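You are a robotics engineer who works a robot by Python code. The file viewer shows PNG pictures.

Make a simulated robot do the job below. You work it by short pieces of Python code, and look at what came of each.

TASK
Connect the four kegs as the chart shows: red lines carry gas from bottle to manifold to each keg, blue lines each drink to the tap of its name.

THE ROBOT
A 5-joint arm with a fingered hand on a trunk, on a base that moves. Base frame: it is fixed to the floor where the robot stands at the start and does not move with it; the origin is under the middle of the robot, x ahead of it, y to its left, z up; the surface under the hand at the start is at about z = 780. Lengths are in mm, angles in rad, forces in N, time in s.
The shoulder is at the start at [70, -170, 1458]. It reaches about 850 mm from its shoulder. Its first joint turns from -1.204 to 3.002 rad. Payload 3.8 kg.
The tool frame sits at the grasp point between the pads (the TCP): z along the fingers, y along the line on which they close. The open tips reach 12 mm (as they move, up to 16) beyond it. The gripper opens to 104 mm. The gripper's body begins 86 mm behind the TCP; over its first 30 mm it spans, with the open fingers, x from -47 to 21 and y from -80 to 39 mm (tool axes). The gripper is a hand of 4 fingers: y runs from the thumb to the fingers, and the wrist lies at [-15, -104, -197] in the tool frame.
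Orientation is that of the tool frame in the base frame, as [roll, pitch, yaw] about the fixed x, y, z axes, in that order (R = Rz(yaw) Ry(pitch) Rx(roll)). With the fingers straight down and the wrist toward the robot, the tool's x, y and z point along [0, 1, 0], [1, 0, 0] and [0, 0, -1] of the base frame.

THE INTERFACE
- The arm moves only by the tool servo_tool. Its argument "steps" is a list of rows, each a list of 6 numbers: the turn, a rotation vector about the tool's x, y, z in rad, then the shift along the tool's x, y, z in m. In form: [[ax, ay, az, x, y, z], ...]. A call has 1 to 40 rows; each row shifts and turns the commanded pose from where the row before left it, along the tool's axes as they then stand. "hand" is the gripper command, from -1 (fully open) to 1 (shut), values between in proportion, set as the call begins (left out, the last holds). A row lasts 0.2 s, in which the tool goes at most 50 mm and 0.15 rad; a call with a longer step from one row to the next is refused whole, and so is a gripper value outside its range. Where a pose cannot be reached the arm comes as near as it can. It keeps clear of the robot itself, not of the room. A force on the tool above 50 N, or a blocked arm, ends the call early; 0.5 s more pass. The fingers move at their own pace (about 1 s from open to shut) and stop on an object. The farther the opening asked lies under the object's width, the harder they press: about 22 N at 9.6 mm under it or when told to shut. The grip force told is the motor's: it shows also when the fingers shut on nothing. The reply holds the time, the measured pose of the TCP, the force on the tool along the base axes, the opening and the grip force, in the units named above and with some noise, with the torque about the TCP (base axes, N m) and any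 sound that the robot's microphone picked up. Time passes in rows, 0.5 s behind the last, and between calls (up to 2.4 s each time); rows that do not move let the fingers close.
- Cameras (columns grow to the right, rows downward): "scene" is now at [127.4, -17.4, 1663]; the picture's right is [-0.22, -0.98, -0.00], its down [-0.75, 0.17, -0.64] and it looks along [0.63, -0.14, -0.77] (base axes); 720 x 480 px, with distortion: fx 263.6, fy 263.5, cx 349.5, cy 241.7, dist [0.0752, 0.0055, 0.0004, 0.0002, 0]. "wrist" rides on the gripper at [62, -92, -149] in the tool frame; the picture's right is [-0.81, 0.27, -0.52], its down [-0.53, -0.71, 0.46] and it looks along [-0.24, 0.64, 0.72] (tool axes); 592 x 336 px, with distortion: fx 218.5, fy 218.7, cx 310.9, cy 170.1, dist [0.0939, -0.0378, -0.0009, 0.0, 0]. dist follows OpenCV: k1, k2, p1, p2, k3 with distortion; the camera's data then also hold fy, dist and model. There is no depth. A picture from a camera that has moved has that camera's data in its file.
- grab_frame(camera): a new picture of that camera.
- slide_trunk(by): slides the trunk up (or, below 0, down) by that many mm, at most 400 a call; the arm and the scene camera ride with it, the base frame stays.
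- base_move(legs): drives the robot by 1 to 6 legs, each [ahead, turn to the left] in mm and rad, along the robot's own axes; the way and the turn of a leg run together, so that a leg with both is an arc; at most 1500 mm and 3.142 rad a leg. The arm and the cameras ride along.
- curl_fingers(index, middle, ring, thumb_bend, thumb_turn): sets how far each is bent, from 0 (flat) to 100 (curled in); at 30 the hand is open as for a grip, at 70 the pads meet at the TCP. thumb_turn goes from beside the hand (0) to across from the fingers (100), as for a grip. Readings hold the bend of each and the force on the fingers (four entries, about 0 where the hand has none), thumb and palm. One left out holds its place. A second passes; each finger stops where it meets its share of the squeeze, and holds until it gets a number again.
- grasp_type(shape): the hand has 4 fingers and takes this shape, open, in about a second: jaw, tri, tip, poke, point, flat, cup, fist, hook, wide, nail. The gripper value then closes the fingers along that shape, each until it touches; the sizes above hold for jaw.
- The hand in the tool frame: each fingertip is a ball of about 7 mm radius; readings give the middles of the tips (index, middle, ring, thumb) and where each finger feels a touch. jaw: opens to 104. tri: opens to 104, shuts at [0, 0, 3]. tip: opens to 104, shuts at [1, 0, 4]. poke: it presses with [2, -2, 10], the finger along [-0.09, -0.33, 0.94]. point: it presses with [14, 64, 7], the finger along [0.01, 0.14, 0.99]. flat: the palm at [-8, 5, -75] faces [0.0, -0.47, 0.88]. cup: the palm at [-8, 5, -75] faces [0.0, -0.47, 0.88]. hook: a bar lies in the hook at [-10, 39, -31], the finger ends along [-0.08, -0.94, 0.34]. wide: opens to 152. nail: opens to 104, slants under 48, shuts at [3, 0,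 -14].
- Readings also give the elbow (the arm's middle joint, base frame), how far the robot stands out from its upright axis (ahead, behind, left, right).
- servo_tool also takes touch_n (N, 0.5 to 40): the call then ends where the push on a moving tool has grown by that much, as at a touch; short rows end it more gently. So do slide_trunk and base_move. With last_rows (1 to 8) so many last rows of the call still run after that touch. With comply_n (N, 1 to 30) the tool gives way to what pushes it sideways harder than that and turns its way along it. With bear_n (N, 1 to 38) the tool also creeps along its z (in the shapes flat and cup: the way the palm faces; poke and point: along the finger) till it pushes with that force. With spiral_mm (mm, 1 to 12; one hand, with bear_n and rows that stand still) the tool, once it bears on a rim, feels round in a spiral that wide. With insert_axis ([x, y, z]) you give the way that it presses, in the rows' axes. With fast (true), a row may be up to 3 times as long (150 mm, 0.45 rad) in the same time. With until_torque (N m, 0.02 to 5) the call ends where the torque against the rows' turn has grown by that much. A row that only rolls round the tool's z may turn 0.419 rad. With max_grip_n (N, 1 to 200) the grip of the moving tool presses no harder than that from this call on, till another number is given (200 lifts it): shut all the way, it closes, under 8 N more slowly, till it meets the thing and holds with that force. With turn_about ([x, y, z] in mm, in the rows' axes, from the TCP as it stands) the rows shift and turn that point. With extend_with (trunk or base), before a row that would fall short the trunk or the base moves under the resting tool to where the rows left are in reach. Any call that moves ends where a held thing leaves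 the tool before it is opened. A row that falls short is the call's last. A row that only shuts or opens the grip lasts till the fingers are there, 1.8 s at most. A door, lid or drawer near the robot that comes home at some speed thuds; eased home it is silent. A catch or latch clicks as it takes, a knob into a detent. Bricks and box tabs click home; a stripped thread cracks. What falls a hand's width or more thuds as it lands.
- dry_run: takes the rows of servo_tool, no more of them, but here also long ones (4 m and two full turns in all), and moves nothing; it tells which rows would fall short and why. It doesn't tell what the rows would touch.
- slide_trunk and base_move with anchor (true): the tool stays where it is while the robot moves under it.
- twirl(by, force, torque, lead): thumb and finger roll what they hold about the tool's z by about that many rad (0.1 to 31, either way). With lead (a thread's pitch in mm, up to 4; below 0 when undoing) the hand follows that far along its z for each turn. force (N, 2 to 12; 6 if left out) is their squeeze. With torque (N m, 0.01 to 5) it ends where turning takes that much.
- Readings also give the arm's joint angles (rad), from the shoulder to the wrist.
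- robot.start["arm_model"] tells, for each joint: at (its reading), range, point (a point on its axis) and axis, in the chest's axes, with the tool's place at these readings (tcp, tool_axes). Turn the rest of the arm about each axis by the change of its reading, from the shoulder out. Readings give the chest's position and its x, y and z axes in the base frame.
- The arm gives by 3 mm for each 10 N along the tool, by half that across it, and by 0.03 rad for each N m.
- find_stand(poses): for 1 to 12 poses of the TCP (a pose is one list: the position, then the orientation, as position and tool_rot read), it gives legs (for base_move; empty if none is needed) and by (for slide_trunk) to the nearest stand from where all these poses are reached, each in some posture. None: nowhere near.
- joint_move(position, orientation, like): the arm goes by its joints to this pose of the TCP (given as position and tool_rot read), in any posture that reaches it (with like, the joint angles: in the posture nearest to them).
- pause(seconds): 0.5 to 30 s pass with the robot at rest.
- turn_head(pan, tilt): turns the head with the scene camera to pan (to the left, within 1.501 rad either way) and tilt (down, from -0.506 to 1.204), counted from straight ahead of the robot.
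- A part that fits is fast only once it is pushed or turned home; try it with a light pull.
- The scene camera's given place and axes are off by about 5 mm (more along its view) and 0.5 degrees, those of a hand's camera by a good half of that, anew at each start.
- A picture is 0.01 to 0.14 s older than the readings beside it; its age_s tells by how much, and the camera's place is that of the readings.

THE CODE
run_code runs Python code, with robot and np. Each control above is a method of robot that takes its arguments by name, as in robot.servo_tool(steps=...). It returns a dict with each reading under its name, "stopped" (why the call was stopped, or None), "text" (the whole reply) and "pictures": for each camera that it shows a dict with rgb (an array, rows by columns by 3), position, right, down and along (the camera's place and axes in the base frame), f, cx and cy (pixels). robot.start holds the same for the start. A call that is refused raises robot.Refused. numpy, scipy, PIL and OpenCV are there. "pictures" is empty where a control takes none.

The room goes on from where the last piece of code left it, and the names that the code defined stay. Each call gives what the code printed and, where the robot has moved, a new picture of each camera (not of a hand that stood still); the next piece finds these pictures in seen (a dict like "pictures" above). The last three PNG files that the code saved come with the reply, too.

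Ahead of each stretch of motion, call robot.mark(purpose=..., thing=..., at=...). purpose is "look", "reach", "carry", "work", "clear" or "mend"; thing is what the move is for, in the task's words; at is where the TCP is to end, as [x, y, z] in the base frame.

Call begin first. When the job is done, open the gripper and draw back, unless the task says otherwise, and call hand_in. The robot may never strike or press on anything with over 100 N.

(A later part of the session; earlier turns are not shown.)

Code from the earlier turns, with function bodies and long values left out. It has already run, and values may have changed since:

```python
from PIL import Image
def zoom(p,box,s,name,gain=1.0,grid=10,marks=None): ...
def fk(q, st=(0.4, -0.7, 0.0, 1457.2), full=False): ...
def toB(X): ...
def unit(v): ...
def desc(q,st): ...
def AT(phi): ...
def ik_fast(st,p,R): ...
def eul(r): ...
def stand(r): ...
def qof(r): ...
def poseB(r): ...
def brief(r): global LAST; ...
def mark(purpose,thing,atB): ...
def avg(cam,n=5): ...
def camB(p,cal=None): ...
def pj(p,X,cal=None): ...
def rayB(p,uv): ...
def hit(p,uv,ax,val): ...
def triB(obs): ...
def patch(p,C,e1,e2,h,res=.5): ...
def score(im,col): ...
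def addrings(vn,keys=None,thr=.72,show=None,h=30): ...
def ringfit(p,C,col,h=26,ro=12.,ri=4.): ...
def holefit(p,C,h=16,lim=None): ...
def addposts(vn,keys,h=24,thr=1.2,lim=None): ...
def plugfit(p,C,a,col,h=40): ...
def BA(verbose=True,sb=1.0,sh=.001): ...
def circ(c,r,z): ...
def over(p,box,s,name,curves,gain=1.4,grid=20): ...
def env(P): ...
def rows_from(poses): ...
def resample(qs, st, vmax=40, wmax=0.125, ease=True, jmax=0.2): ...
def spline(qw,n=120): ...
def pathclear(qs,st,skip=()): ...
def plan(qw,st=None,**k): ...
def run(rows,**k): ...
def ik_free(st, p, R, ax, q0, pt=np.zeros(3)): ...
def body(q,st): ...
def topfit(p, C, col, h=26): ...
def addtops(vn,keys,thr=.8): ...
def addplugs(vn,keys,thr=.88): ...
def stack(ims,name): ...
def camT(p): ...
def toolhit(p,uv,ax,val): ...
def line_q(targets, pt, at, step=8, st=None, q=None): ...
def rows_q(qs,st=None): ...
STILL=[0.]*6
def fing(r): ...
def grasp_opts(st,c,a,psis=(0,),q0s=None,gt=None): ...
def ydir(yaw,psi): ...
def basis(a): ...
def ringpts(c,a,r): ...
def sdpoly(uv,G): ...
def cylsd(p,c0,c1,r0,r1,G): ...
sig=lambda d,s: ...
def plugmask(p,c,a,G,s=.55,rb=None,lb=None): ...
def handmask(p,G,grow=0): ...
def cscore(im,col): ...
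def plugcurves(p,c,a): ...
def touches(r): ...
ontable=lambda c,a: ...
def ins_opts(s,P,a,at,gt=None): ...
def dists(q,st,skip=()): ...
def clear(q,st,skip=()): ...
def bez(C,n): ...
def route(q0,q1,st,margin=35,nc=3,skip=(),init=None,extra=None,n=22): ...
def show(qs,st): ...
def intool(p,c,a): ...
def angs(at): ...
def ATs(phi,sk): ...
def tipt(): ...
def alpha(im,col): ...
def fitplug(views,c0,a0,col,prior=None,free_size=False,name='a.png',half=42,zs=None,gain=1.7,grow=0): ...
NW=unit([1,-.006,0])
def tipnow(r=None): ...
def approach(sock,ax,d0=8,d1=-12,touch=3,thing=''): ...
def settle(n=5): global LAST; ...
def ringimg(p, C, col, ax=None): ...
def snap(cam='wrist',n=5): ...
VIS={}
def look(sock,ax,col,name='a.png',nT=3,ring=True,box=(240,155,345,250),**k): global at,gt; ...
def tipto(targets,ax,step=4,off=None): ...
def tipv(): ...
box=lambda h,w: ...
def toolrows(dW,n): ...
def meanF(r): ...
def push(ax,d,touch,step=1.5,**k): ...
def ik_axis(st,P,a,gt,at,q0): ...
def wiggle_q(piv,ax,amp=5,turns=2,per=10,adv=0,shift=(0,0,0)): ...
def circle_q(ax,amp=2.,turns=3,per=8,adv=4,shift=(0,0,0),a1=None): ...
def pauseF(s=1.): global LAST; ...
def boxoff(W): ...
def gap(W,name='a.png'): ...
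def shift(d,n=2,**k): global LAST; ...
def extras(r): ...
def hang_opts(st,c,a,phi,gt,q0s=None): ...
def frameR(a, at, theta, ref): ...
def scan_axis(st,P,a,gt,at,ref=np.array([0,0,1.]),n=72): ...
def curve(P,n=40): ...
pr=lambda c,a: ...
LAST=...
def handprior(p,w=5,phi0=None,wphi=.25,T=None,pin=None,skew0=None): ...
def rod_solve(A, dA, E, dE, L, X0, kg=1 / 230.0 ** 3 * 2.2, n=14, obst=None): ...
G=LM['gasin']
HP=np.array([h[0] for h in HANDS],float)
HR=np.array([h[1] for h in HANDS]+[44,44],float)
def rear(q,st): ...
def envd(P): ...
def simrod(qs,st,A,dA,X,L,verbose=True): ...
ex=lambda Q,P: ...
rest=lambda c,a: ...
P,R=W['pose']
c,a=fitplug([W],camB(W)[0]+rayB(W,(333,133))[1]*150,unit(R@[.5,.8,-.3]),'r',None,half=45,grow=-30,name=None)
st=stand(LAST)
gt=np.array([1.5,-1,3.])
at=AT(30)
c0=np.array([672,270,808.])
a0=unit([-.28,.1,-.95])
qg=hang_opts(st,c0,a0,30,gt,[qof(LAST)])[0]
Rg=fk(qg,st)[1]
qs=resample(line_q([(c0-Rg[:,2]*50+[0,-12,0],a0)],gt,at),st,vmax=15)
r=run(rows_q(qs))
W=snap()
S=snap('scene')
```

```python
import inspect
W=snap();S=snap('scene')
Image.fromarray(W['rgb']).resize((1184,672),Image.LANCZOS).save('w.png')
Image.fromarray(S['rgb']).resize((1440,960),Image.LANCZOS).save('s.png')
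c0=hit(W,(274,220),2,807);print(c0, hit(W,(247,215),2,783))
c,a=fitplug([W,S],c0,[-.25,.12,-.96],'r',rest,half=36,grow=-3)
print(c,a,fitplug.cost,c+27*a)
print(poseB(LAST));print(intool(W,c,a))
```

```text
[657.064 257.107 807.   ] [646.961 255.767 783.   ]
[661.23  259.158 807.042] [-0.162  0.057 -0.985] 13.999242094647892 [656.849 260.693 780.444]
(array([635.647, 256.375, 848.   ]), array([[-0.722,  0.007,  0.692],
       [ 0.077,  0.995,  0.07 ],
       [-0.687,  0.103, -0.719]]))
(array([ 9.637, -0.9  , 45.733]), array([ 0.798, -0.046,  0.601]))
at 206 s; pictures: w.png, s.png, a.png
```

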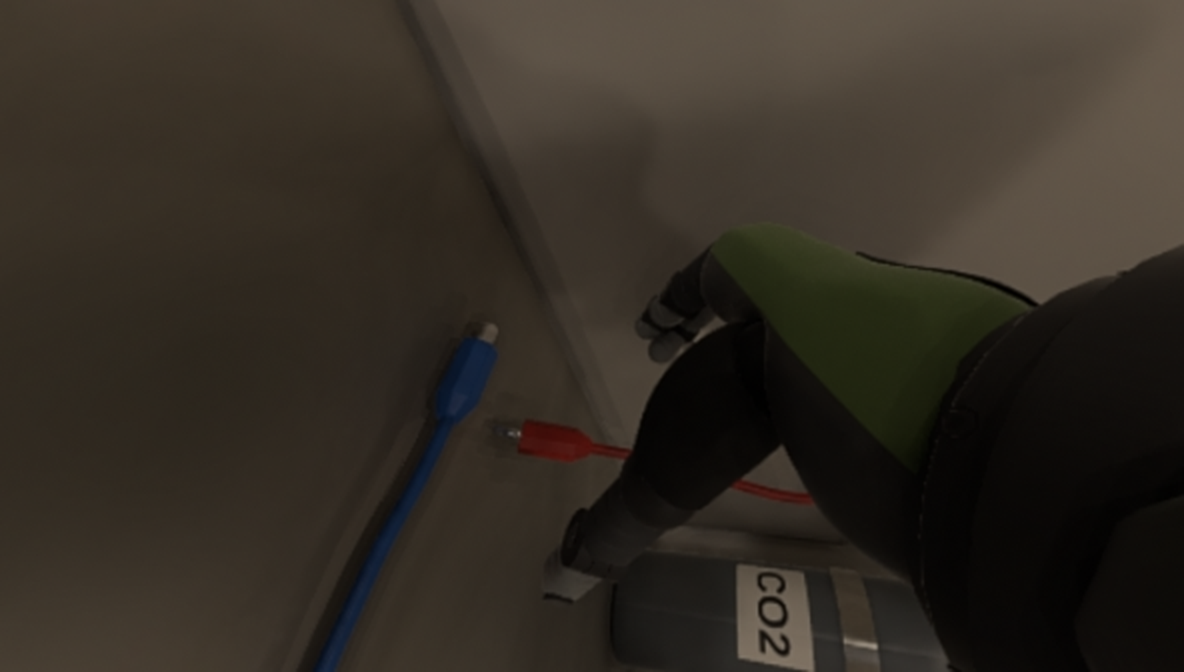

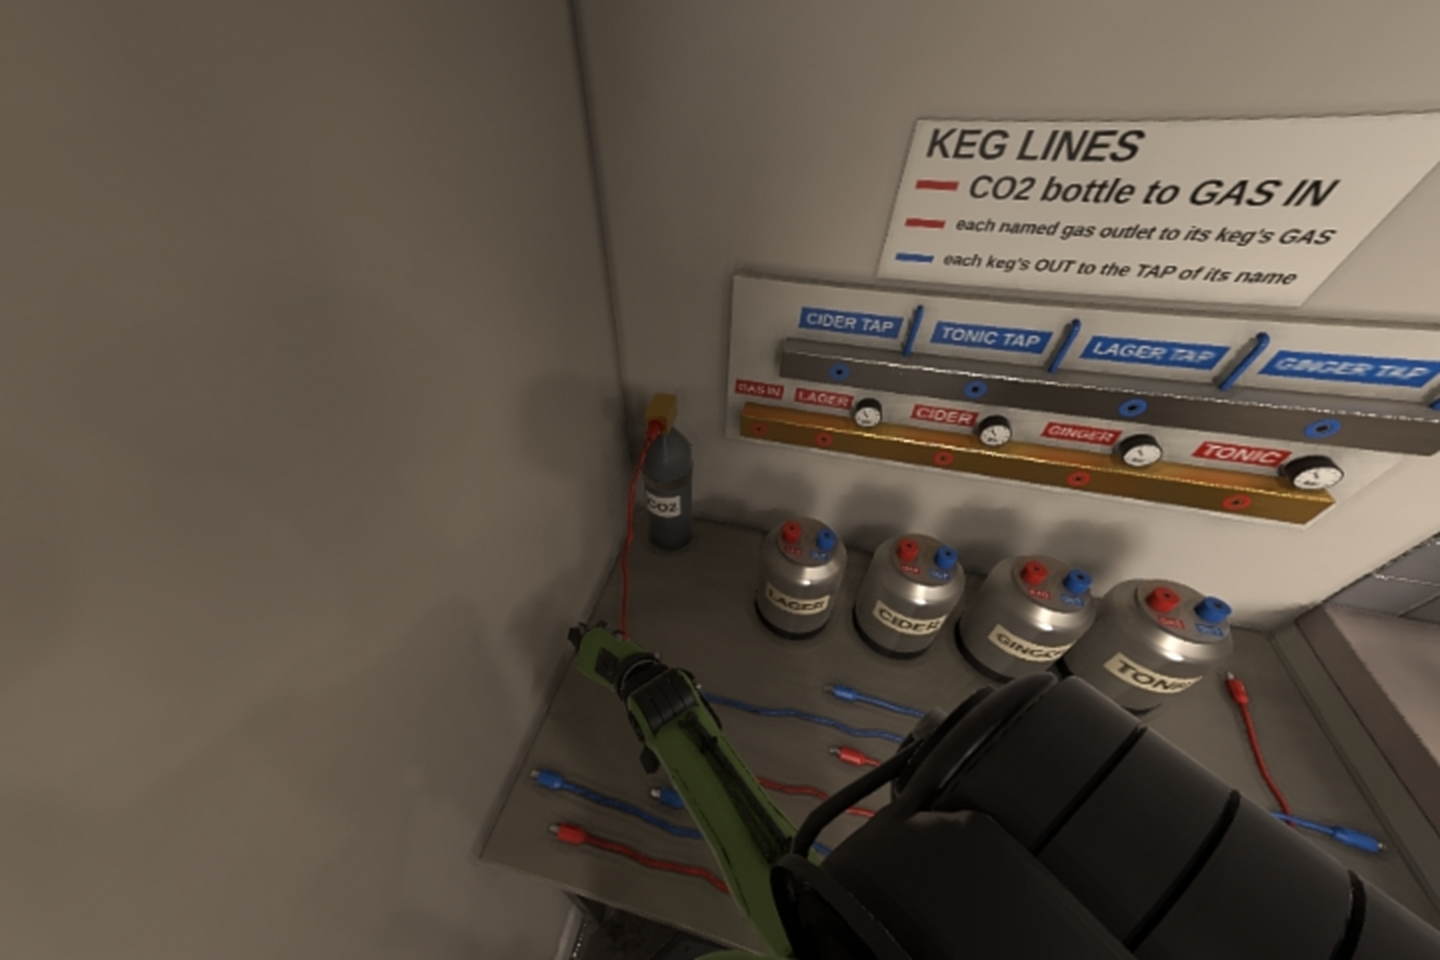

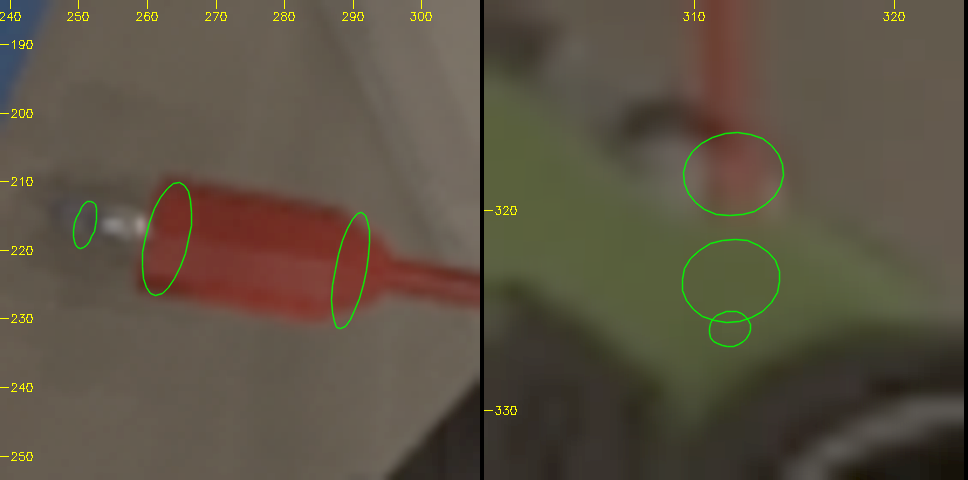

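```python
print(LAST['text'])
st=stand(LAST)
for phi in (28,32,36):
    q,e=ik_axis(st,c,a,np.array([1.5,-.5,3]),AT(phi),qof(LAST));print(phi,q,e,clear(q,st,('table',)),desc(q,st))
```

```text
time_s: 206.3
position: [663.0, 173.8, 848.0]
tool_rot: [2.999, 0.758, 2.909]
ft_force: [1.3, 0.1, 0.2]
mean force: [-0.03, 0.22, -0.25]
ft_torque: [0.01, -0.02, -0.03]
grip_width: 103.4
gripper_force: 0.1
shape: fingers
bend: [30.0, 36.0, 94.0, 33.0, 97.0]
finger forces: [0.0, 0.0, 0.1, 0.1, 0.0, 0.0]
fingertips: [[0.0, 58.9, 3.1], [-11.4, 51.9, 3.9], [-24.9, -6.8, -53.7], [0.1, -59.8, 1.9]]
joint angles: [-0.096, -0.031, 0.0, 1.536, 0.0, -0.407, -0.963]
elbow: [315.3, -112.4, 1055.1]
trunk travel left (down, up): [-847.0, 93.0]
robot x, y, heading: [160.2, -37.0, 0.728]
stands out: [575.0, 272.0, 309.0, 309.0]
chest position: [159.3, -38.9, 1394.3]
chest axes: [[0.7479, 0.6638, 0.0], [-0.6638, 0.7479, 0.0001], [0.0001, -0.0001, 1.0]]
head pan, tilt: [-0.6, 0.799]
28 [-0.02  -0.004  1.258 -0.121 -1.093] 1.9827514772304864e-13 (44, 'lwall', 18) q[-0.02 -0.    1.26 -0.12 -1.09] y[-0.07  0.99  0.07] z[ 0.79  0.1  -0.6 ] wr[520. 136. 933.] el[ 350.  -59. 1054.] cam[511. 154. 844.]
32 [-0.011 -0.001  1.29  -0.216 -1.035] 1.8641487646200182e-13 (43, 'lwall', 18) q[-0.01 -0.    1.29 -0.22 -1.04] y[-0.04  1.    0.06] z[ 0.75  0.07 -0.66] wr[526. 141. 944.] el[ 353.  -58. 1055.] cam[511. 158. 856.]
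36 [ 0.001  0.003  1.315 -0.306 -0.974] 4.020859338754842e-13 (42, 'lwall', 18) q[ 0.    0.    1.32 -0.31 -0.97] y[-0.01  1.    0.06] z[ 0.7   0.05 -0.71] wr[533. 146. 955.] el[ 357.  -55. 1055.] cam[512. 163. 867.]
at 206 s; pictures: none, as the robot has not moved
```

```python
W0=W;cH,aH=c,a
gt=np.array([1.5,-.5,3.]);at=AT(32)
mark('reach','free plug of the red line from the CO2 bottle',cH)
qs=line_q([(cH,aH)],gt,at,1.5)
idx=np.round(np.array([0,.03,.08,.16,.28,.45,.65,.83,.95,1])*(len(qs)-1)).astype(int)
r=run(rows_q(qs[idx]),hand=0.2,max_grip_n=200);fing(r)
W=snap();c,a=fitplug([W0,W],cH,aH,'r',None,half=36,grow=-3)
print(c,a,fitplug.cost,intool(W,c,a))
c,a=fitplug([W],cH,aH,'r',rest,half=36,grow=-3,name='b.png')
print(c,a,fitplug.cost,intool(W,c,a))
```

```text
t=208.4 stop=None P=[658.9 260.6 808.6] F=[-0.7 -1.  -0.5] T=[ 0.04 -0.   -0.03] w=39.5 gf=0.0 q=[-0.01  -0.003  1.283 -0.211 -1.035] st=[ 163.056  -18.496    0.853 1394.3  ]
    ["joints allow a turn about the tool's z of: [0.0, 0.0]"]
   tips [[0.1, 27.3, 4.6], [-7.9, -3.5, -46.3], [-25.2, -7.3, -54.0], [-0.1, -28.4, 2.5]] forces [0.0, 0.0, 0.1, 0.1, 0.0, 0.1] bend [54.0, 93.0, 95.0, 54.0, 100.0]
[660.952 259.167 806.611] [-0.255  0.03  -0.966] 8.251738524137352 (array([0.679, 0.255, 2.502]), array([ 0.893, -0.022,  0.449]))
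[660.667 259.26  805.573] [-0.406 -0.055 -0.912] 1.5985940822499796 (array([1.648, 0.292, 2.98 ]), array([ 0.951, -0.097,  0.294]))
at 208 s; pictures: scene, wrist, a.png, b.png
```

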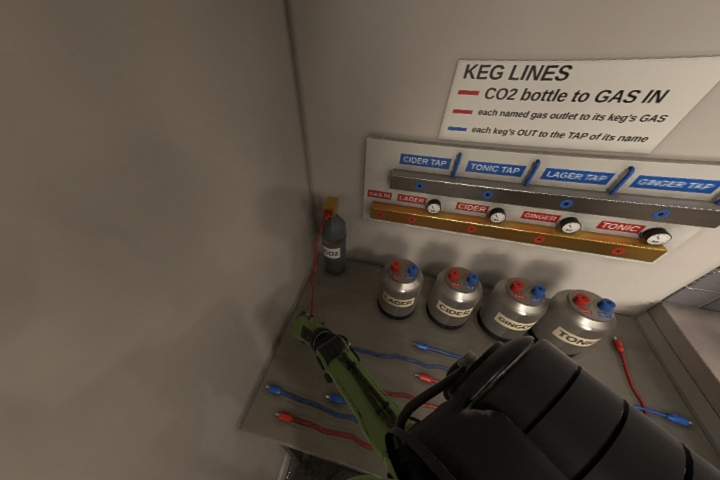

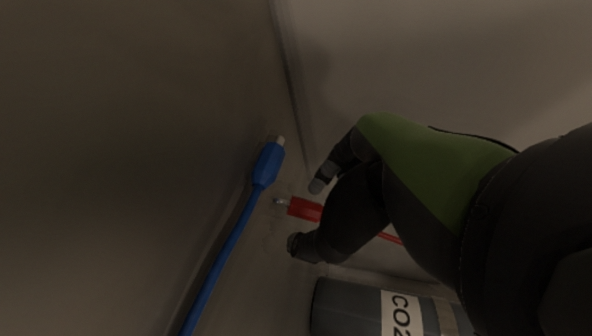

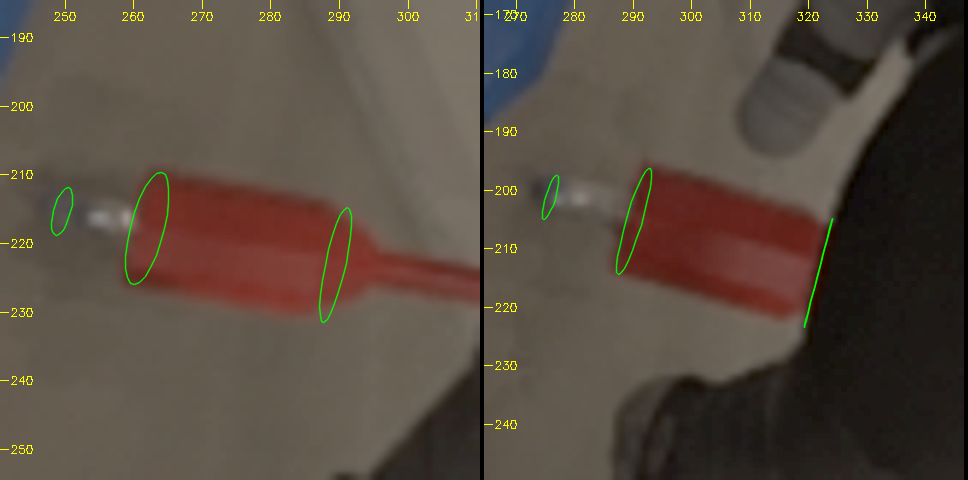

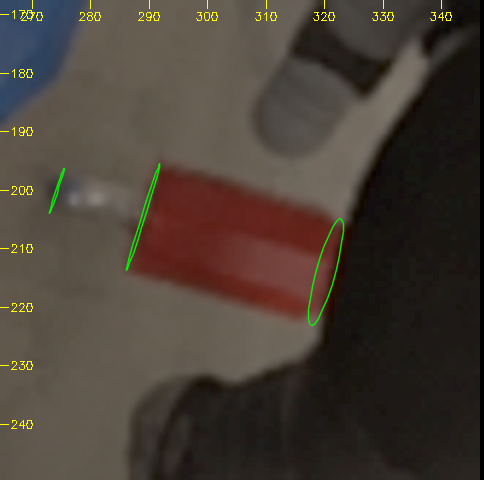

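```python
r=robot.servo_tool(steps=[STILL]*8,hand=1.0);brief(r);fing(r)
T=settle(2)[0];print(T)
W=snap();gt=np.array([1,0,3.]);at=AT(27);P,R=W['pose']
c,a=fitplug([W],P+R@gt,R@at,'r',handprior(W,T=T),half=32,grow=-3)
print(c,a,fitplug.cost,intool(W,c,a),angs(intool(W,c,a)[1]))
```

```text
t=211.4 stop=None P=[658.8 260.6 808.6] F=[ 0.1 -0.2  0. ] T=[-0.   -0.04 -0.03] w=8.4 gf=21.5 q=[-0.012 -0.003  1.285 -0.213 -1.035] st=[ 163.043  -18.397    0.853 1394.3  ]
    ['mean force: [0.09, -0.06, 0.06]', 'touch: [[0.9, 6.0, 4.1], -, -, [0.5, -8.9, 2.4]]', "joints allow a turn about the tool's z of: [0.0, 0.0]"]
   tips [[0.8, 9.1, 4.3], [-8.2, -2.7, -57.9], [-24.9, -5.4, -65.3], [0.6, -15.0, 3.2]] forces [21.8, 0.0, 0.1, 0.0, 21.7, 0.0] bend [68.0, 100.0, 100.0, 64.0, 100.0]
[array([1.2 , 6.45, 4.05]), None, None, array([ -0.3 , -10.35,   3.55])]
[660.988 257.24  805.838] [-0.42  -0.025 -0.907] 3.574594531132861 (array([ 1.061, -1.78 ,  3.103]), array([ 0.957, -0.066,  0.283])) phi 16.5 skew -3.8
at 212 s; pictures: scene, wrist, a.png
```

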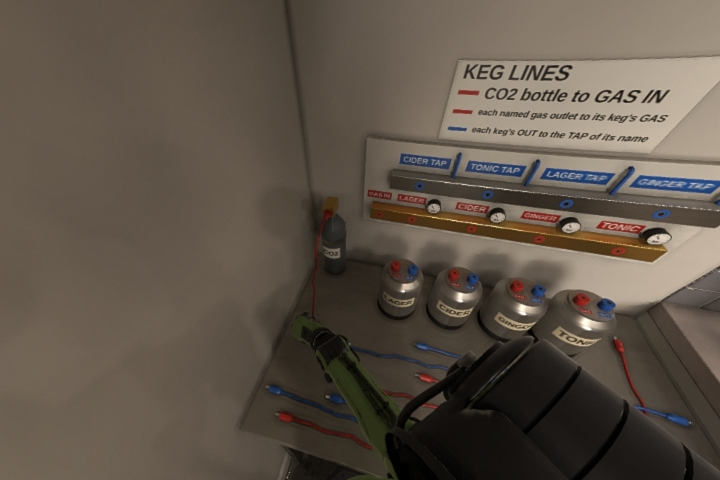

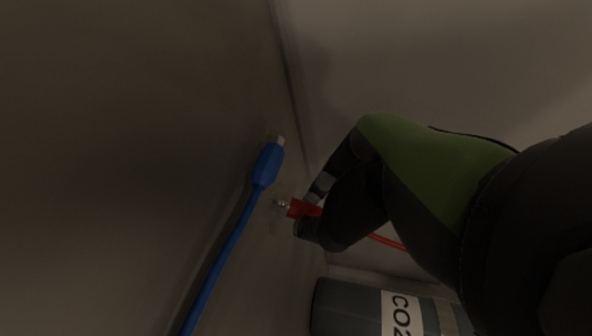

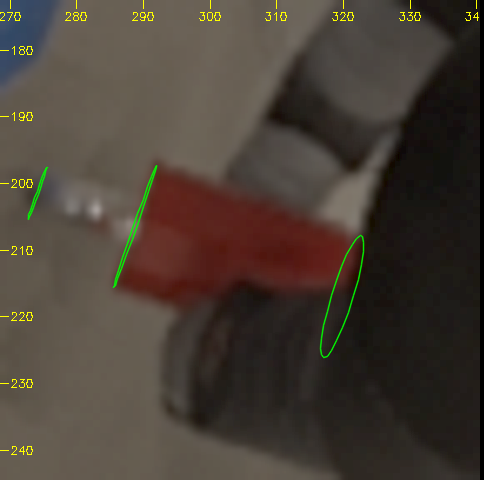

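```python
gt,at=intool(W,c,a);st=stand(LAST)
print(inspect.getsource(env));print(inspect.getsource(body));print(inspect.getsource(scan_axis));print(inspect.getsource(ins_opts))
print(np.c_[HP,HR].round(0))
for phi in (17,22,27,32):
    a_=AT(phi);tp=gt+a_*27
    for q in scan_axis(st,G+NW*12,NW,tp,a_):
        print(phi,clear(q,st,('table',)),desc(q,st))
```

```text
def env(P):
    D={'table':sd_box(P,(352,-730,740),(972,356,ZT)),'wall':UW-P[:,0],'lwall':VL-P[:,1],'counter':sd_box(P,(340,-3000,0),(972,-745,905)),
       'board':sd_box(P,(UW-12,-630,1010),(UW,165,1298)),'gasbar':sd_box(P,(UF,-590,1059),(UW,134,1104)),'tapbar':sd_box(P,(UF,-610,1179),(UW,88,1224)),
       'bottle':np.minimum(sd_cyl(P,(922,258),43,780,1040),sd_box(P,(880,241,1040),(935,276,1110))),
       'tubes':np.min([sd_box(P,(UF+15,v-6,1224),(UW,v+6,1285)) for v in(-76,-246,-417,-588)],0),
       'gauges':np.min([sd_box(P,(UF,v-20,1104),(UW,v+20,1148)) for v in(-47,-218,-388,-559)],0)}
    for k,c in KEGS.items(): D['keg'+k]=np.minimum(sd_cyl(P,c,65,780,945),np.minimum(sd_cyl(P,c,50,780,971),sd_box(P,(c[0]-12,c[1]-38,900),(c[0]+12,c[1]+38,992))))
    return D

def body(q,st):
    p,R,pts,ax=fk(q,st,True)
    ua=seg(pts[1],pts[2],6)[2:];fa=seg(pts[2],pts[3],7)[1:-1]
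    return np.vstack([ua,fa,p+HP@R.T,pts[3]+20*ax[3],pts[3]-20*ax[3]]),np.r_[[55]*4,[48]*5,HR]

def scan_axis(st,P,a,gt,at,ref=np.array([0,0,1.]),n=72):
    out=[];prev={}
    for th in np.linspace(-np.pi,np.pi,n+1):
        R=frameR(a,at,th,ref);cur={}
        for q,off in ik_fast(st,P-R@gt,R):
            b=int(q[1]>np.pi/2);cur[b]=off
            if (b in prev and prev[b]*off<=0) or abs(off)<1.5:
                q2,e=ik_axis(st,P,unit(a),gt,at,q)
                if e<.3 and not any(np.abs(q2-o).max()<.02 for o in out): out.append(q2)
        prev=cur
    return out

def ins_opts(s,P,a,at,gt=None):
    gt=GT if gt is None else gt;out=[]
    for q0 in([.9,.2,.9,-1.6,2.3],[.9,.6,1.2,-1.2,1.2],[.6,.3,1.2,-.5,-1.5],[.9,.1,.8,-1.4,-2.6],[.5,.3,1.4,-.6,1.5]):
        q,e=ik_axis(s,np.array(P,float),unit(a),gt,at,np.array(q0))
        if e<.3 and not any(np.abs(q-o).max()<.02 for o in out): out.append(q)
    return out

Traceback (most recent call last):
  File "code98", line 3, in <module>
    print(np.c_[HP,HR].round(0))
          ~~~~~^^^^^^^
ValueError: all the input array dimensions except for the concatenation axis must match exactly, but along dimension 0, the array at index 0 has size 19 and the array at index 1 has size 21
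at 212 s; pictures: none, as the robot has not moved
```

```python
print(np.c_[HP,HR[:len(HP)]].round(0),HR[len(HP):])
for phi in (17,22,27,32):
    a_=AT(phi);tp=gt+a_*27
    for q in scan_axis(st,G+NW*12,NW,tp,a_):
        D=dists(q,st,('table',));D={k:np.delete(d,9+len(HP)-1) for k,d in D.items()}
        l=sorted([(round(float(d.min())),k,int(d.argmin())) for k,d in D.items()])[:3]
        print(phi,l,desc(q,st))
```

```text
[[ -15. -104. -197.   44.]
 [ -15.  -78. -162.   42.]
 [ -13.  -52. -128.   36.]
 [ -12.  -28.  -98.   34.]
 [ -26.   -5.  -80.   22.]
 [   2.   -5.  -80.   22.]
 [ -30.   22.  -58.   16.]
 [   6.   22.  -58.   16.]
 [ -12.   22.  -58.   16.]
 [   6.   32.  -30.   11.]
 [ -11.   32.  -30.   11.]
 [ -30.   20.  -30.   14.]
 [   0.  -45.  -62.   17.]
 [   0.  -34.  -30.   11.]
 [  62.  -92. -149.   22.]
 [  30.  -92. -160.   12.]
 [   0.   14.    3.    8.]
 [   0.  -16.    3.   11.]
 [  22.   -2.   14.    9.]] [44. 44.]
17 [(5, 'gasbar', 26), (22, 'board', 23), (22, 'tapbar', 14)] q[ 0.75  0.53  1.21 -1.96  2.21] y[-0.01 -0.94 -0.35] z[ 0.29  0.34 -0.89] wr[ 832.  132. 1294.] el[ 611.  -22. 1200.] cam[ 920.  129. 1267.]
17 [(-7, 'tapbar', 23), (5, 'gasbar', 26), (23, 'board', 23)] q[-1.04  2.22  1.4   0.27 -1.38] y[-0.   -0.47 -0.88] z[ 0.3   0.84 -0.45] wr[ 831.  -15. 1261.] el[ 667. -110. 1473.] cam[ 919.   -0. 1239.]
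22 [(5, 'gasbar', 26), (29, 'tapbar', 14), (37, 'board', 23)] q[ 0.69  0.53  1.3  -1.94  2.29] y[-0.01 -0.93 -0.38] z[ 0.38  0.35 -0.86] wr[ 816.  130. 1288.] el[ 604.  -33. 1188.] cam[ 905.  124. 1268.]
22 [(-2, 'tapbar', 23), (5, 'gasbar', 26), (37, 'board', 23)] q[-1.02  2.21  1.47  0.14 -1.33] y[-0.   -0.44 -0.9 ] z[ 0.38  0.83 -0.41] wr[ 815.  -14. 1254.] el[ 666. -115. 1475.] cam[ 905.   -5. 1236.]
27 [(5, 'gasbar', 26), (37, 'tapbar', 14), (48, 'board', 26)] q[ 0.63  0.54  1.38 -1.9   2.38] y[-0.01 -0.91 -0.41] z[ 0.46  0.36 -0.81] wr[ 801.  126. 1281.] el[ 597.  -43. 1177.] cam[ 891.  118. 1269.]
27 [(5, 'gasbar', 26), (10, 'tapbar', 23), (48, 'board', 26)] q[-1.02  2.21  1.54  0.01 -1.27] y[-0.   -0.42 -0.91] z[ 0.46  0.81 -0.37] wr[ 800.  -10. 1247.] el[ 665. -116. 1475.] cam[ 890.   -8. 1233.]
32 [(5, 'gasbar', 26), (44, 'tapbar', 23), (48, 'board', 26)] q[ 0.58  0.54  1.45 -1.86  2.47] y[-0.01 -0.89 -0.45] z[ 0.53  0.38 -0.76] wr[ 786.  122. 1273.] el[ 589.  -54. 1166.] cam[ 877.  111. 1267.]
32 [(5, 'gasbar', 26), (23, 'tapbar', 23), (48, 'board', 26)] q[-1.02  2.22  1.59 -0.11 -1.2 ] y[-0.   -0.4  -0.92] z[ 0.53  0.78 -0.34] wr[ 785.   -4. 1241.] el[ 666. -113. 1476.] cam[ 876.  -10. 1230.]
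at 212 s; pictures: none, as the robot has not moved
```

```python
W1=W;c1,a1=c,a
P,R=poseB(LAST);g0=np.array([1.3,-1,3.2]);aw=R@ATs(21,-1.5);cw=P+R@np.array([1.3,-.5,3.])
gt=g0;at=AT(34)
mark('reach','free plug of the red line from the CO2 bottle',cw)
qs=line_q([(cw,aw)],gt,at,8);print(len(qs),qs[-1])
r=run([STILL,STILL]+rows_q(qs),hand=0.42);fing(r)
W=snap();c,a=fitplug([W0,W],cH,aH,'r',None,half=36,grow=-3)
print(c,a,fitplug.cost,intool(W,c,a),angs(intool(W,c,a)[1]))
c,a=fitplug([W],c,a,'r',rest,half=36,grow=-3,name='b.png')
print(c,a,fitplug.cost,intool(W,c,a),angs(intool(W,c,a)[1]))
```

```text
5 [ 0.053  0.006  1.343 -0.536 -0.864]
t=214.9 stop=None P=[659.3 261.  808.5] F=[ 0.5 -0.7 -0.3] T=[ 0.   -0.01  0.  ] w=30.6 gf=0.1 q=[ 0.052  0.005  1.342 -0.534 -0.873] st=[ 163.13   -18.285    0.853 1394.2  ]
    ["joints allow a turn about the tool's z of: [0.0, 0.0]"]
   tips [[-0.3, 22.8, 3.6], [-9.1, -3.9, -48.3], [-24.6, -6.4, -55.9], [0.4, -23.2, 2.9]] forces [0.1, 0.0, 0.1, 0.0, 0.0, 0.1] bend [58.0, 93.0, 95.0, 58.0, 100.0]
[659.642 258.232 807.269] [-0.3   -0.02  -0.954] 8.655145698875023 (array([ 1.499, -2.341, -0.341]), array([ 0.801, -0.031,  0.598])) phi 36.8 skew -1.8
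[660.86  259.    805.965] [-0.374 -0.068 -0.925] 1.934287469309616 (array([ 1.309, -1.493,  1.396]), array([ 0.841, -0.083,  0.534])) phi 32.4 skew -4.8
at 215 s; pictures: scene, wrist, a.png, b.png
```

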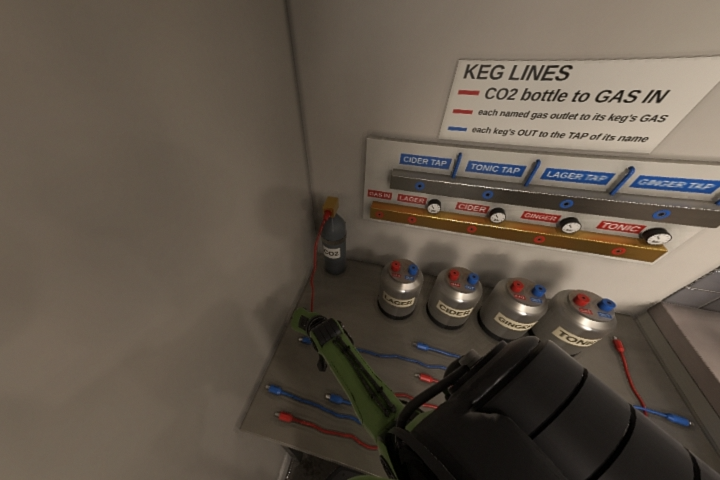

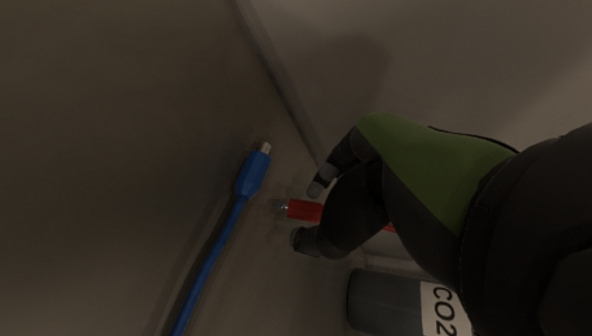

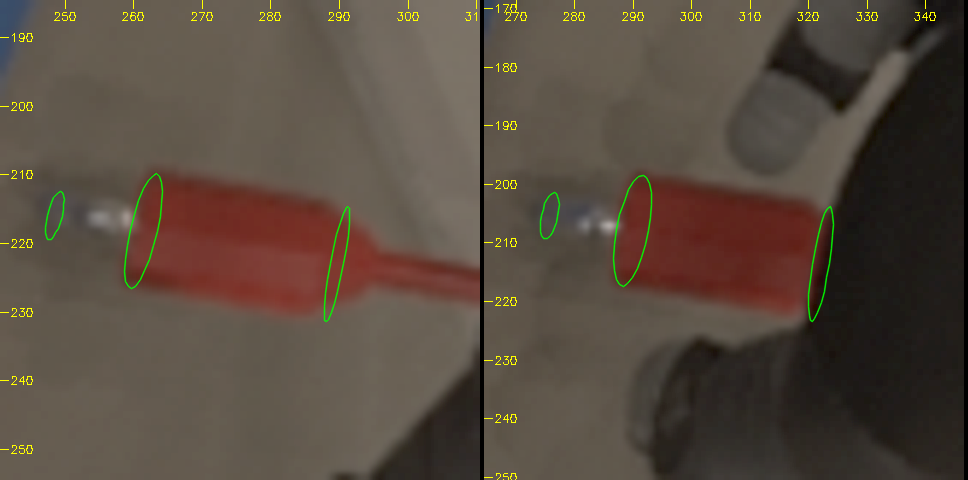

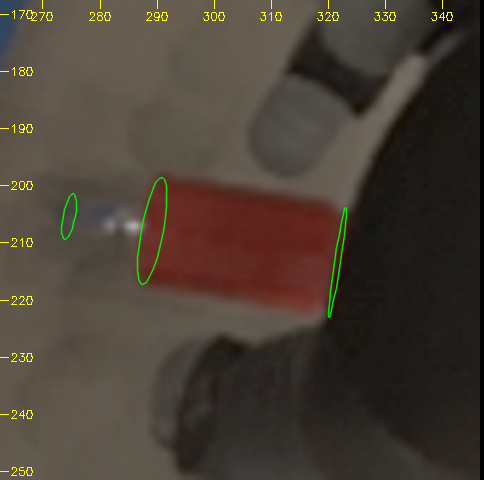

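```python
r=robot.servo_tool(steps=[STILL]*7,hand=1.0);brief(r);fing(r)
T=settle(2)[0];print(T)
W=snap();gt=np.array([1,-1.5,2.]);at=AT(34);P,R=W['pose']
c,a=fitplug([W],P+R@gt,R@at,'r',handprior(W,T=T),half=32,grow=-3)
gt,at=intool(W,c,a);print(c,a,fitplug.cost,gt,angs(at))
st=stand(LAST)
qB=[q for q in scan_axis(st,G-NW*26,NW,tipt(),at) if q[1]>1.6][0];print(desc(qB,st))
qs=route(qof(LAST),qB,st,margin=30,extra=ex,skip=('table',));qs=resample(qs,st,vmax=30,wmax=.12,jmax=.13);show(qs,st)
```

```text
t=217.5 stop=None P=[659.9 261.2 809.5] F=[ 0.3 -0.1 -0.5] T=[-0.01  0.03  0.04] w=4.2 gf=9.7 q=[ 0.052  0.005  1.34  -0.532 -0.874] st=[ 163.043  -18.397    0.853 1394.3  ]
    ['mean force: [0.05, 0.03, 0.0]', 'touch: [[4.9, 5.7, -16.0], -, -, [2.6, -9.9, -19.6]]', "joints allow a turn about the tool's z of: [0.0, 0.0]"]
   tips [[2.8, 0.8, 1.4], [-9.4, -1.9, -57.2], [-25.4, -3.8, -65.7], [-0.8, -9.5, 2.0]] forces [1.2, 0.0, 0.0, 0.1, 1.0, 0.0] bend [72.0, 100.0, 100.0, 67.0, 100.0]
[array([  5.7 ,   4.4 , -16.05]), None, None, array([  2.6, -11.9, -20.6])]
[643.061 258.034 814.58 ] [-0.473  0.03  -0.881] 4.01127002910213 [ 10.9    -3.501 -16.11 ] phi 25.8 skew 0.5
q[-1.02  2.24  1.67 -0.11 -1.26] y[ 0.01 -0.43 -0.91] z[ 0.44  0.81 -0.38] wr[ 764.    8. 1238.] el[ 665. -105. 1480.] cam[ 855.   12. 1223.]
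27 rows (-6, 'table', 27, 0) [[658, 260, 808], [675, 242, 833], [700, 208, 870], [723, 172, 905], [744, 141, 937], [762, 115, 968], [778, 95, 998], [793, 79, 1025], [806, 69, 1049], [818, 64, 1069], [827, 64, 1080], [836, 70, 1078], [849, 86, 1071], [863, 113, 1071]]
at 219 s; pictures: scene, wrist, a.png
```

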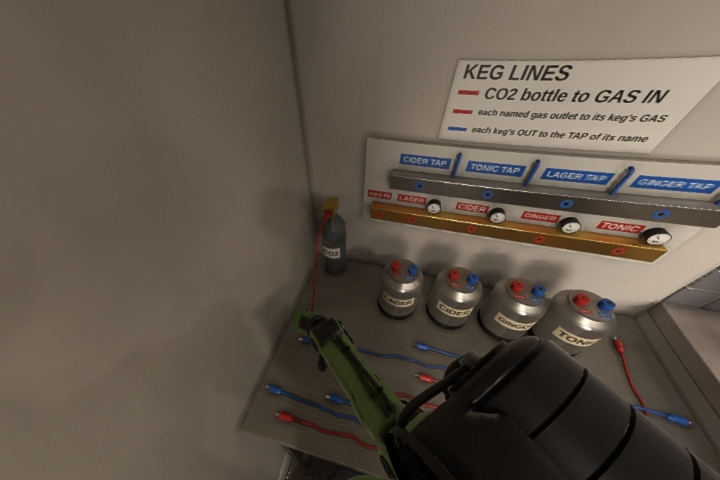

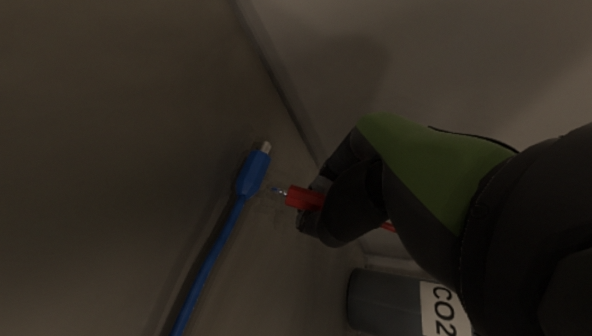

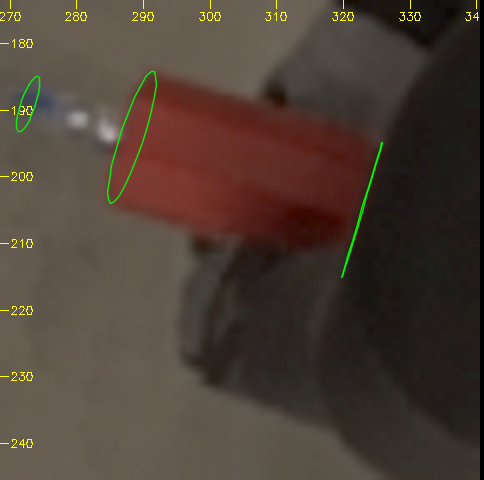

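```python
mark('mend','free plug of the red line from the CO2 bottle',poseB(LAST)[0])
r=robot.servo_tool(steps=[STILL]*4,hand=0.42);brief(r);fing(r)
W=snap();P,R=W['pose']
c,a=fitplug([W],P+R@np.array([4,-2,-4.]),R@AT(33),'r',rest,half=36,grow=-3,name='b.png')
print(c,a,fitplug.cost,intool(W,c,a),angs(intool(W,c,a)[1]))
c,a=fitplug([W],c,a,'r',None,half=36,grow=-3,name='a.png')
print(c,a,fitplug.cost,intool(W,c,a),angs(intool(W,c,a)[1]))
```

```text
t=220.2 stop=None P=[659.9 261.2 809.5] F=[-0.1 -0.3  0.2] T=[-0.02  0.01  0.01] w=31.0 gf=0.1 q=[ 0.052  0.005  1.34  -0.532 -0.874] st=[ 163.043  -18.397    0.853 1394.3  ]
    ['mean force: [-0.08, 0.06, -0.1]', "joints allow a turn about the tool's z of: [0.0, 0.0]"]
   tips [[0.5, 21.9, 4.5], [-9.0, -4.1, -48.6], [-24.9, -7.1, -54.8], [-0.3, -22.6, 3.2]] forces [0.0, 0.0, 0.0, 0.0, 0.0, 0.0] bend [58.0, 93.0, 95.0, 59.0, 100.0]
[658.391 258.935 806.444] [-0.319  0.01  -0.948] 3.061581146853053 (array([ 3.291, -1.636, -0.444]), array([ 0.815, -0.002,  0.58 ])) phi 35.5 skew -0.1
[659.953 259.908 805.318] [-0.267  0.033 -0.963] 2.9412446251944817 (array([ 2.731, -0.567,  1.344]), array([0.782, 0.024, 0.622])) phi 38.5 skew 1.4
at 220 s; pictures: scene, wrist, b.png, a.png
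```

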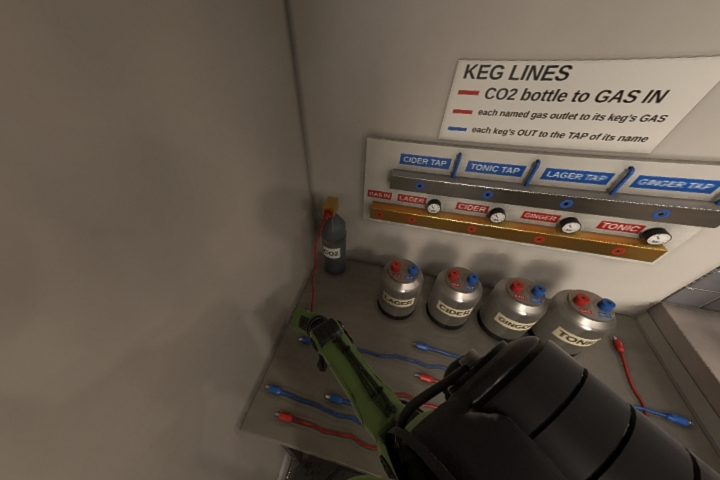

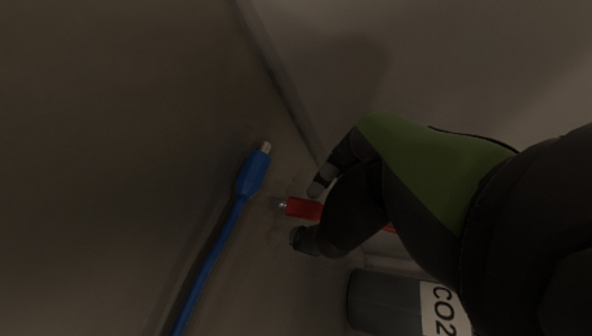

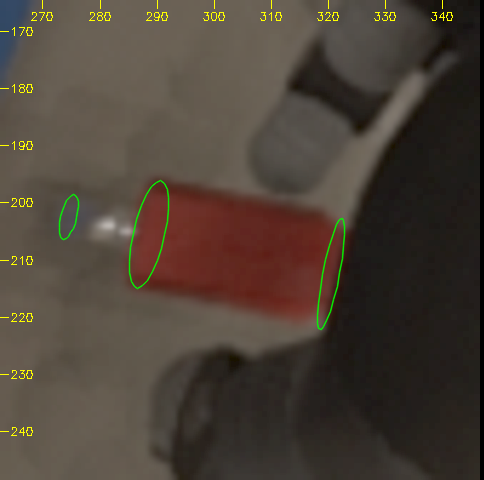

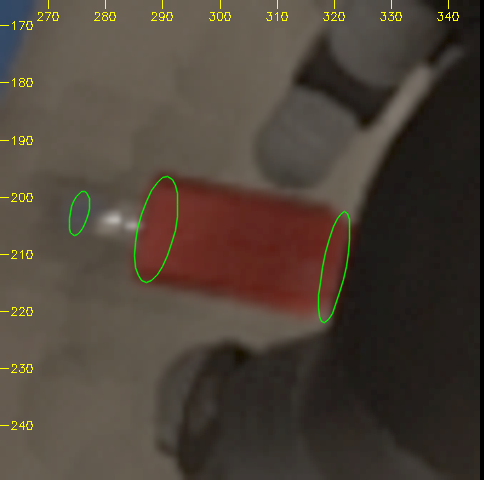

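```python
P,R=poseB(LAST);g1=np.array([3.2,-1.5,-.3]);cw=P+R@g1;aw=R@AT(35.5)
gt=np.array([1.3,-1.,3.8]);at=AT(35.5)
qs=line_q([(cw,aw)],gt,at,3)
r=run(rows_q(qs));
W=snap();P,R=W['pose'];c,a=fitplug([W],P+R@gt,R@at,'r',rest,half=36,grow=-3,name='b.png');g,t=intool(W,c,a)
dd=(g[2]-3.7)*t[0]-(g[0]-.5)*t[2];print(g,angs(t),'offset',dd)
if abs(dd)<1.6:
    r=robot.servo_tool(steps=[STILL]*7,hand=1.0);brief(r);fing(r)
    look(G,NW,'r',nT=2);print(VIS['T'])
```

```text
t=221.0 stop=None P=[657.8 260.1 811.7] F=[-0.9  0.8 -1.1] T=[0.01 0.01 0.01] w=31.0 gf=0.0 q=[ 0.044  0.     1.361 -0.543 -0.878] st=[ 162.944  -18.41     0.853 1394.3  ]
    ["joints allow a turn about the tool's z of: [0.0, 0.0]"]
[ 2.203 -2.173  3.166] phi 39.2 skew 2.0 offset -1.4898481667618253
t=223.5 stop=None P=[657.9 260.1 811.7] F=[-0.2 -0.  -0.1] T=[ 0.01 -0.03  0.  ] w=11.3 gf=21.8 q=[ 0.044  0.002  1.361 -0.543 -0.878] st=[ 163.043  -18.397    0.853 1394.3  ]
    ['mean force: [0.13, 0.02, 0.14]', 'touch: [[0.0, 8.4, 3.6], -, -, [1.4, -7.2, 2.1]]', "joints allow a turn about the tool's z of: [0.0, 0.0]"]
   tips [[1.4, 12.4, 3.3], [-8.2, -2.0, -57.8], [-24.7, -5.4, -65.2], [-0.1, -11.7, 1.7]] forces [19.9, 0.0, 0.0, 0.1, 19.9, 0.0] bend [66.0, 100.0, 100.0, 66.0, 100.0]
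   in hand [2.2 0.4 5.8] phi 28.7 skew -5.8 tip-sock [-273.3  156.8 -301.9] [-0.436 -0.084 -0.896] cost 5.4 pose-vis [ 0.3 -0.8  0.7]
[array([0.6, 8.9, 4.1]), None, None, array([ 1.25, -7.1 ,  2.05])]
at 225 s; pictures: scene, wrist, b.png, a.png
```

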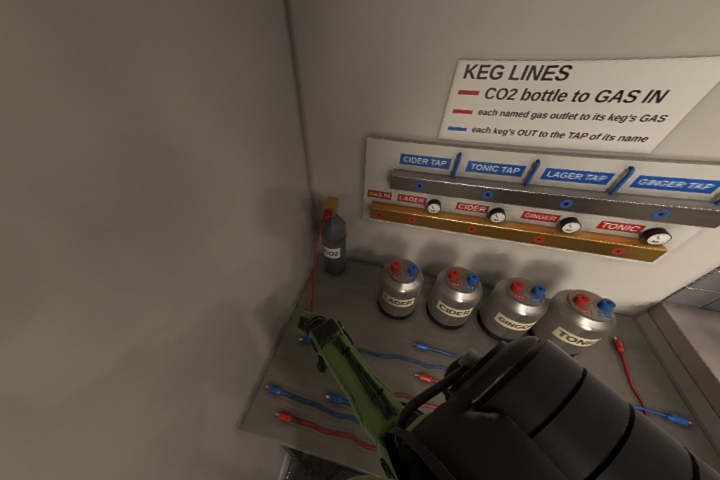

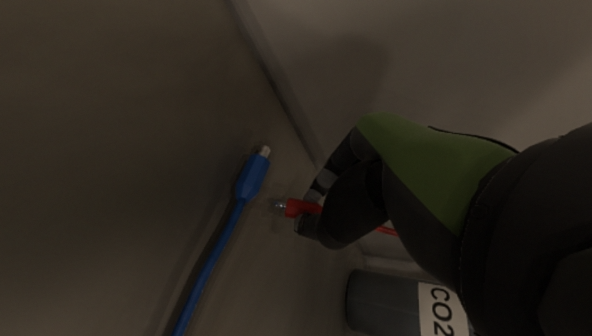

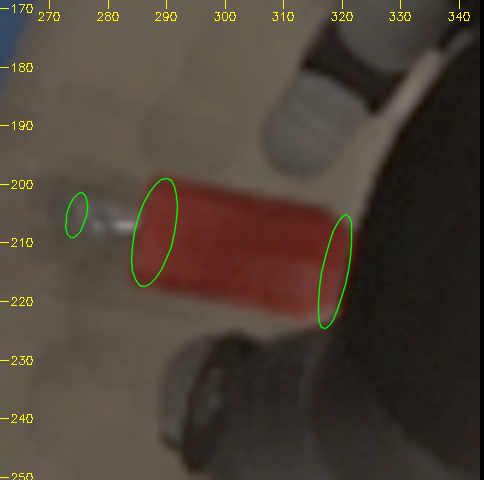

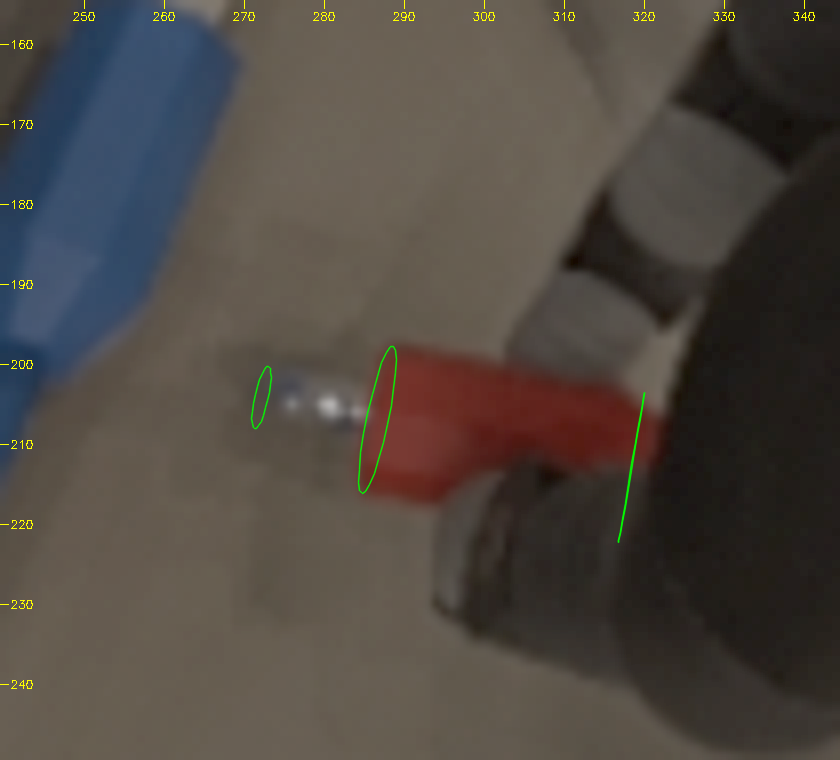

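```python
at=ATs(32,-4);st=stand(LAST)
qB=[q for q in scan_axis(st,G-NW*22,NW,tipt(),at) if q[1]>1.6][0];print(desc(qB,st))
qs=route(qof(LAST),qB,st,margin=30,extra=ex,skip=('table',));qs=resample(qs,st,vmax=30,wmax=.12,jmax=.13);show(qs,st)
print([round((fk(q,st)[0]+fk(q,st)[1]@tipt())[2]) for q in qs[:6]]);print([clear(q,st,('table',)) for q in qs[::2]])
rows=rows_q(qs);print(robot.dry_run(steps=rows)['text'])
```

```text
q[-0.94  2.12  1.73 -0.15 -1.22] y[-0.07 -0.31 -0.95] z[ 0.53  0.79 -0.3 ] wr[ 756.  -17. 1241.] el[ 660. -148. 1475.] cam[ 846.  -23. 1223.]
25 rows (-2, 'table', 27, 0) [[656, 260, 811], [680, 243, 840], [710, 209, 877], [737, 171, 913], [761, 136, 950], [780, 107, 985], [796, 85, 1016], [809, 71, 1043], [820, 63, 1063], [828, 60, 1076], [836, 62, 1079], [849, 72, 1079], [864, 94, 1083]]
[780, 790, 808, 826, 845, 864]
[(39, 'lwall', 18), (58, 'lwall', 18), (80, 'self', 0), (89, 'kegL', 22), (47, 'kegL', 22), (32, 'kegL', 22), (31, 'kegL', 27), (36, 'kegL', 27), (35, 'kegL', 18), (42, 'kegL', 18), (47, 'kegL', 18), (37, 'gasbar', 27), (22, 'gasbar', 27)]
every row is in reach
fingertips at the last pose, as now bent (base frame): [[874.0, -14.0, 1071.0], [829.0, -49.0, 1102.0], [812.0, -43.0, 1104.0], [875.0, -8.0, 1094.0]]
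at 225 s; pictures: scene, wrist
```

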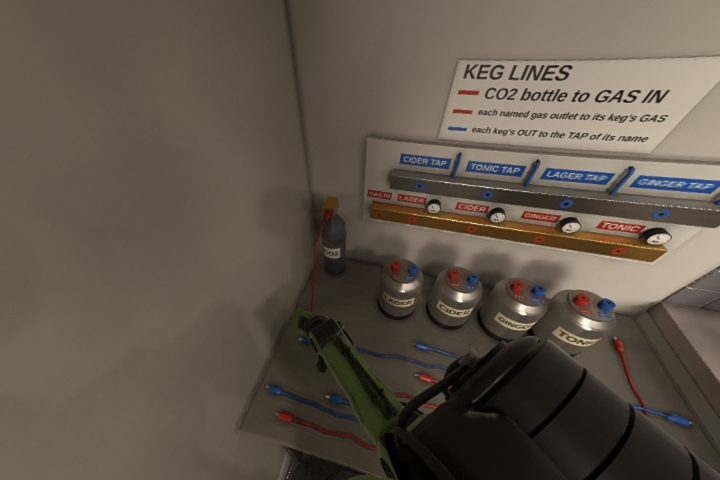

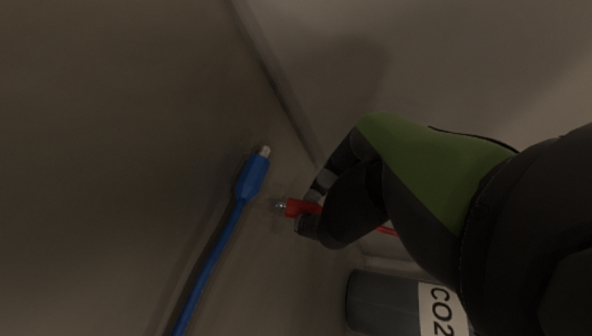

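```python
mark('carry','red line from the CO2 bottle to GAS IN',fk(qs[-1],st)[0])
r=run(rows);fing(r)
look(G,NW,'r',nT=2,box=(225,150,345,250));print(VIS['T'])
```

```text
t=230.1 stop=None P=[ 865.7   98.4 1085.4] F=[-0.6  0.1 -0.8] T=[-0.04  0.   -0.01] w=11.4 gf=22.6 q=[-0.935  2.11   1.742 -0.166 -1.218] st=[ 164.643  -18.294    0.853 1395.3  ]
    ['touch: [[0.5, 8.7, 4.2], -, -, [1.1, -7.2, 2.5]]', "joints allow a turn about the tool's z of: [0.0, 0.0]"]
   tips [[1.4, 12.4, 3.3], [-7.9, -1.7, -59.5], [-25.7, -3.9, -66.1], [-0.1, -11.7, 1.7]] forces [20.3, 0.0, 0.0, 0.1, 19.9, 0.0] bend [66.0, 100.0, 100.0, 66.0, 100.0]
   in hand [2.8 0.4 5.7] phi 23.3 skew -6.0 tip-sock [-21.   -4.4   3.1] [ 0.987 -0.143  0.08 ] cost 5.7 pose-vis [-2.1 -0.1 -0.1]
[array([0.2 , 8.95, 3.8 ]), None, None, array([ 0.9 , -6.95,  1.8 ])]
at 231 s; pictures: scene, wrist, a.png
```

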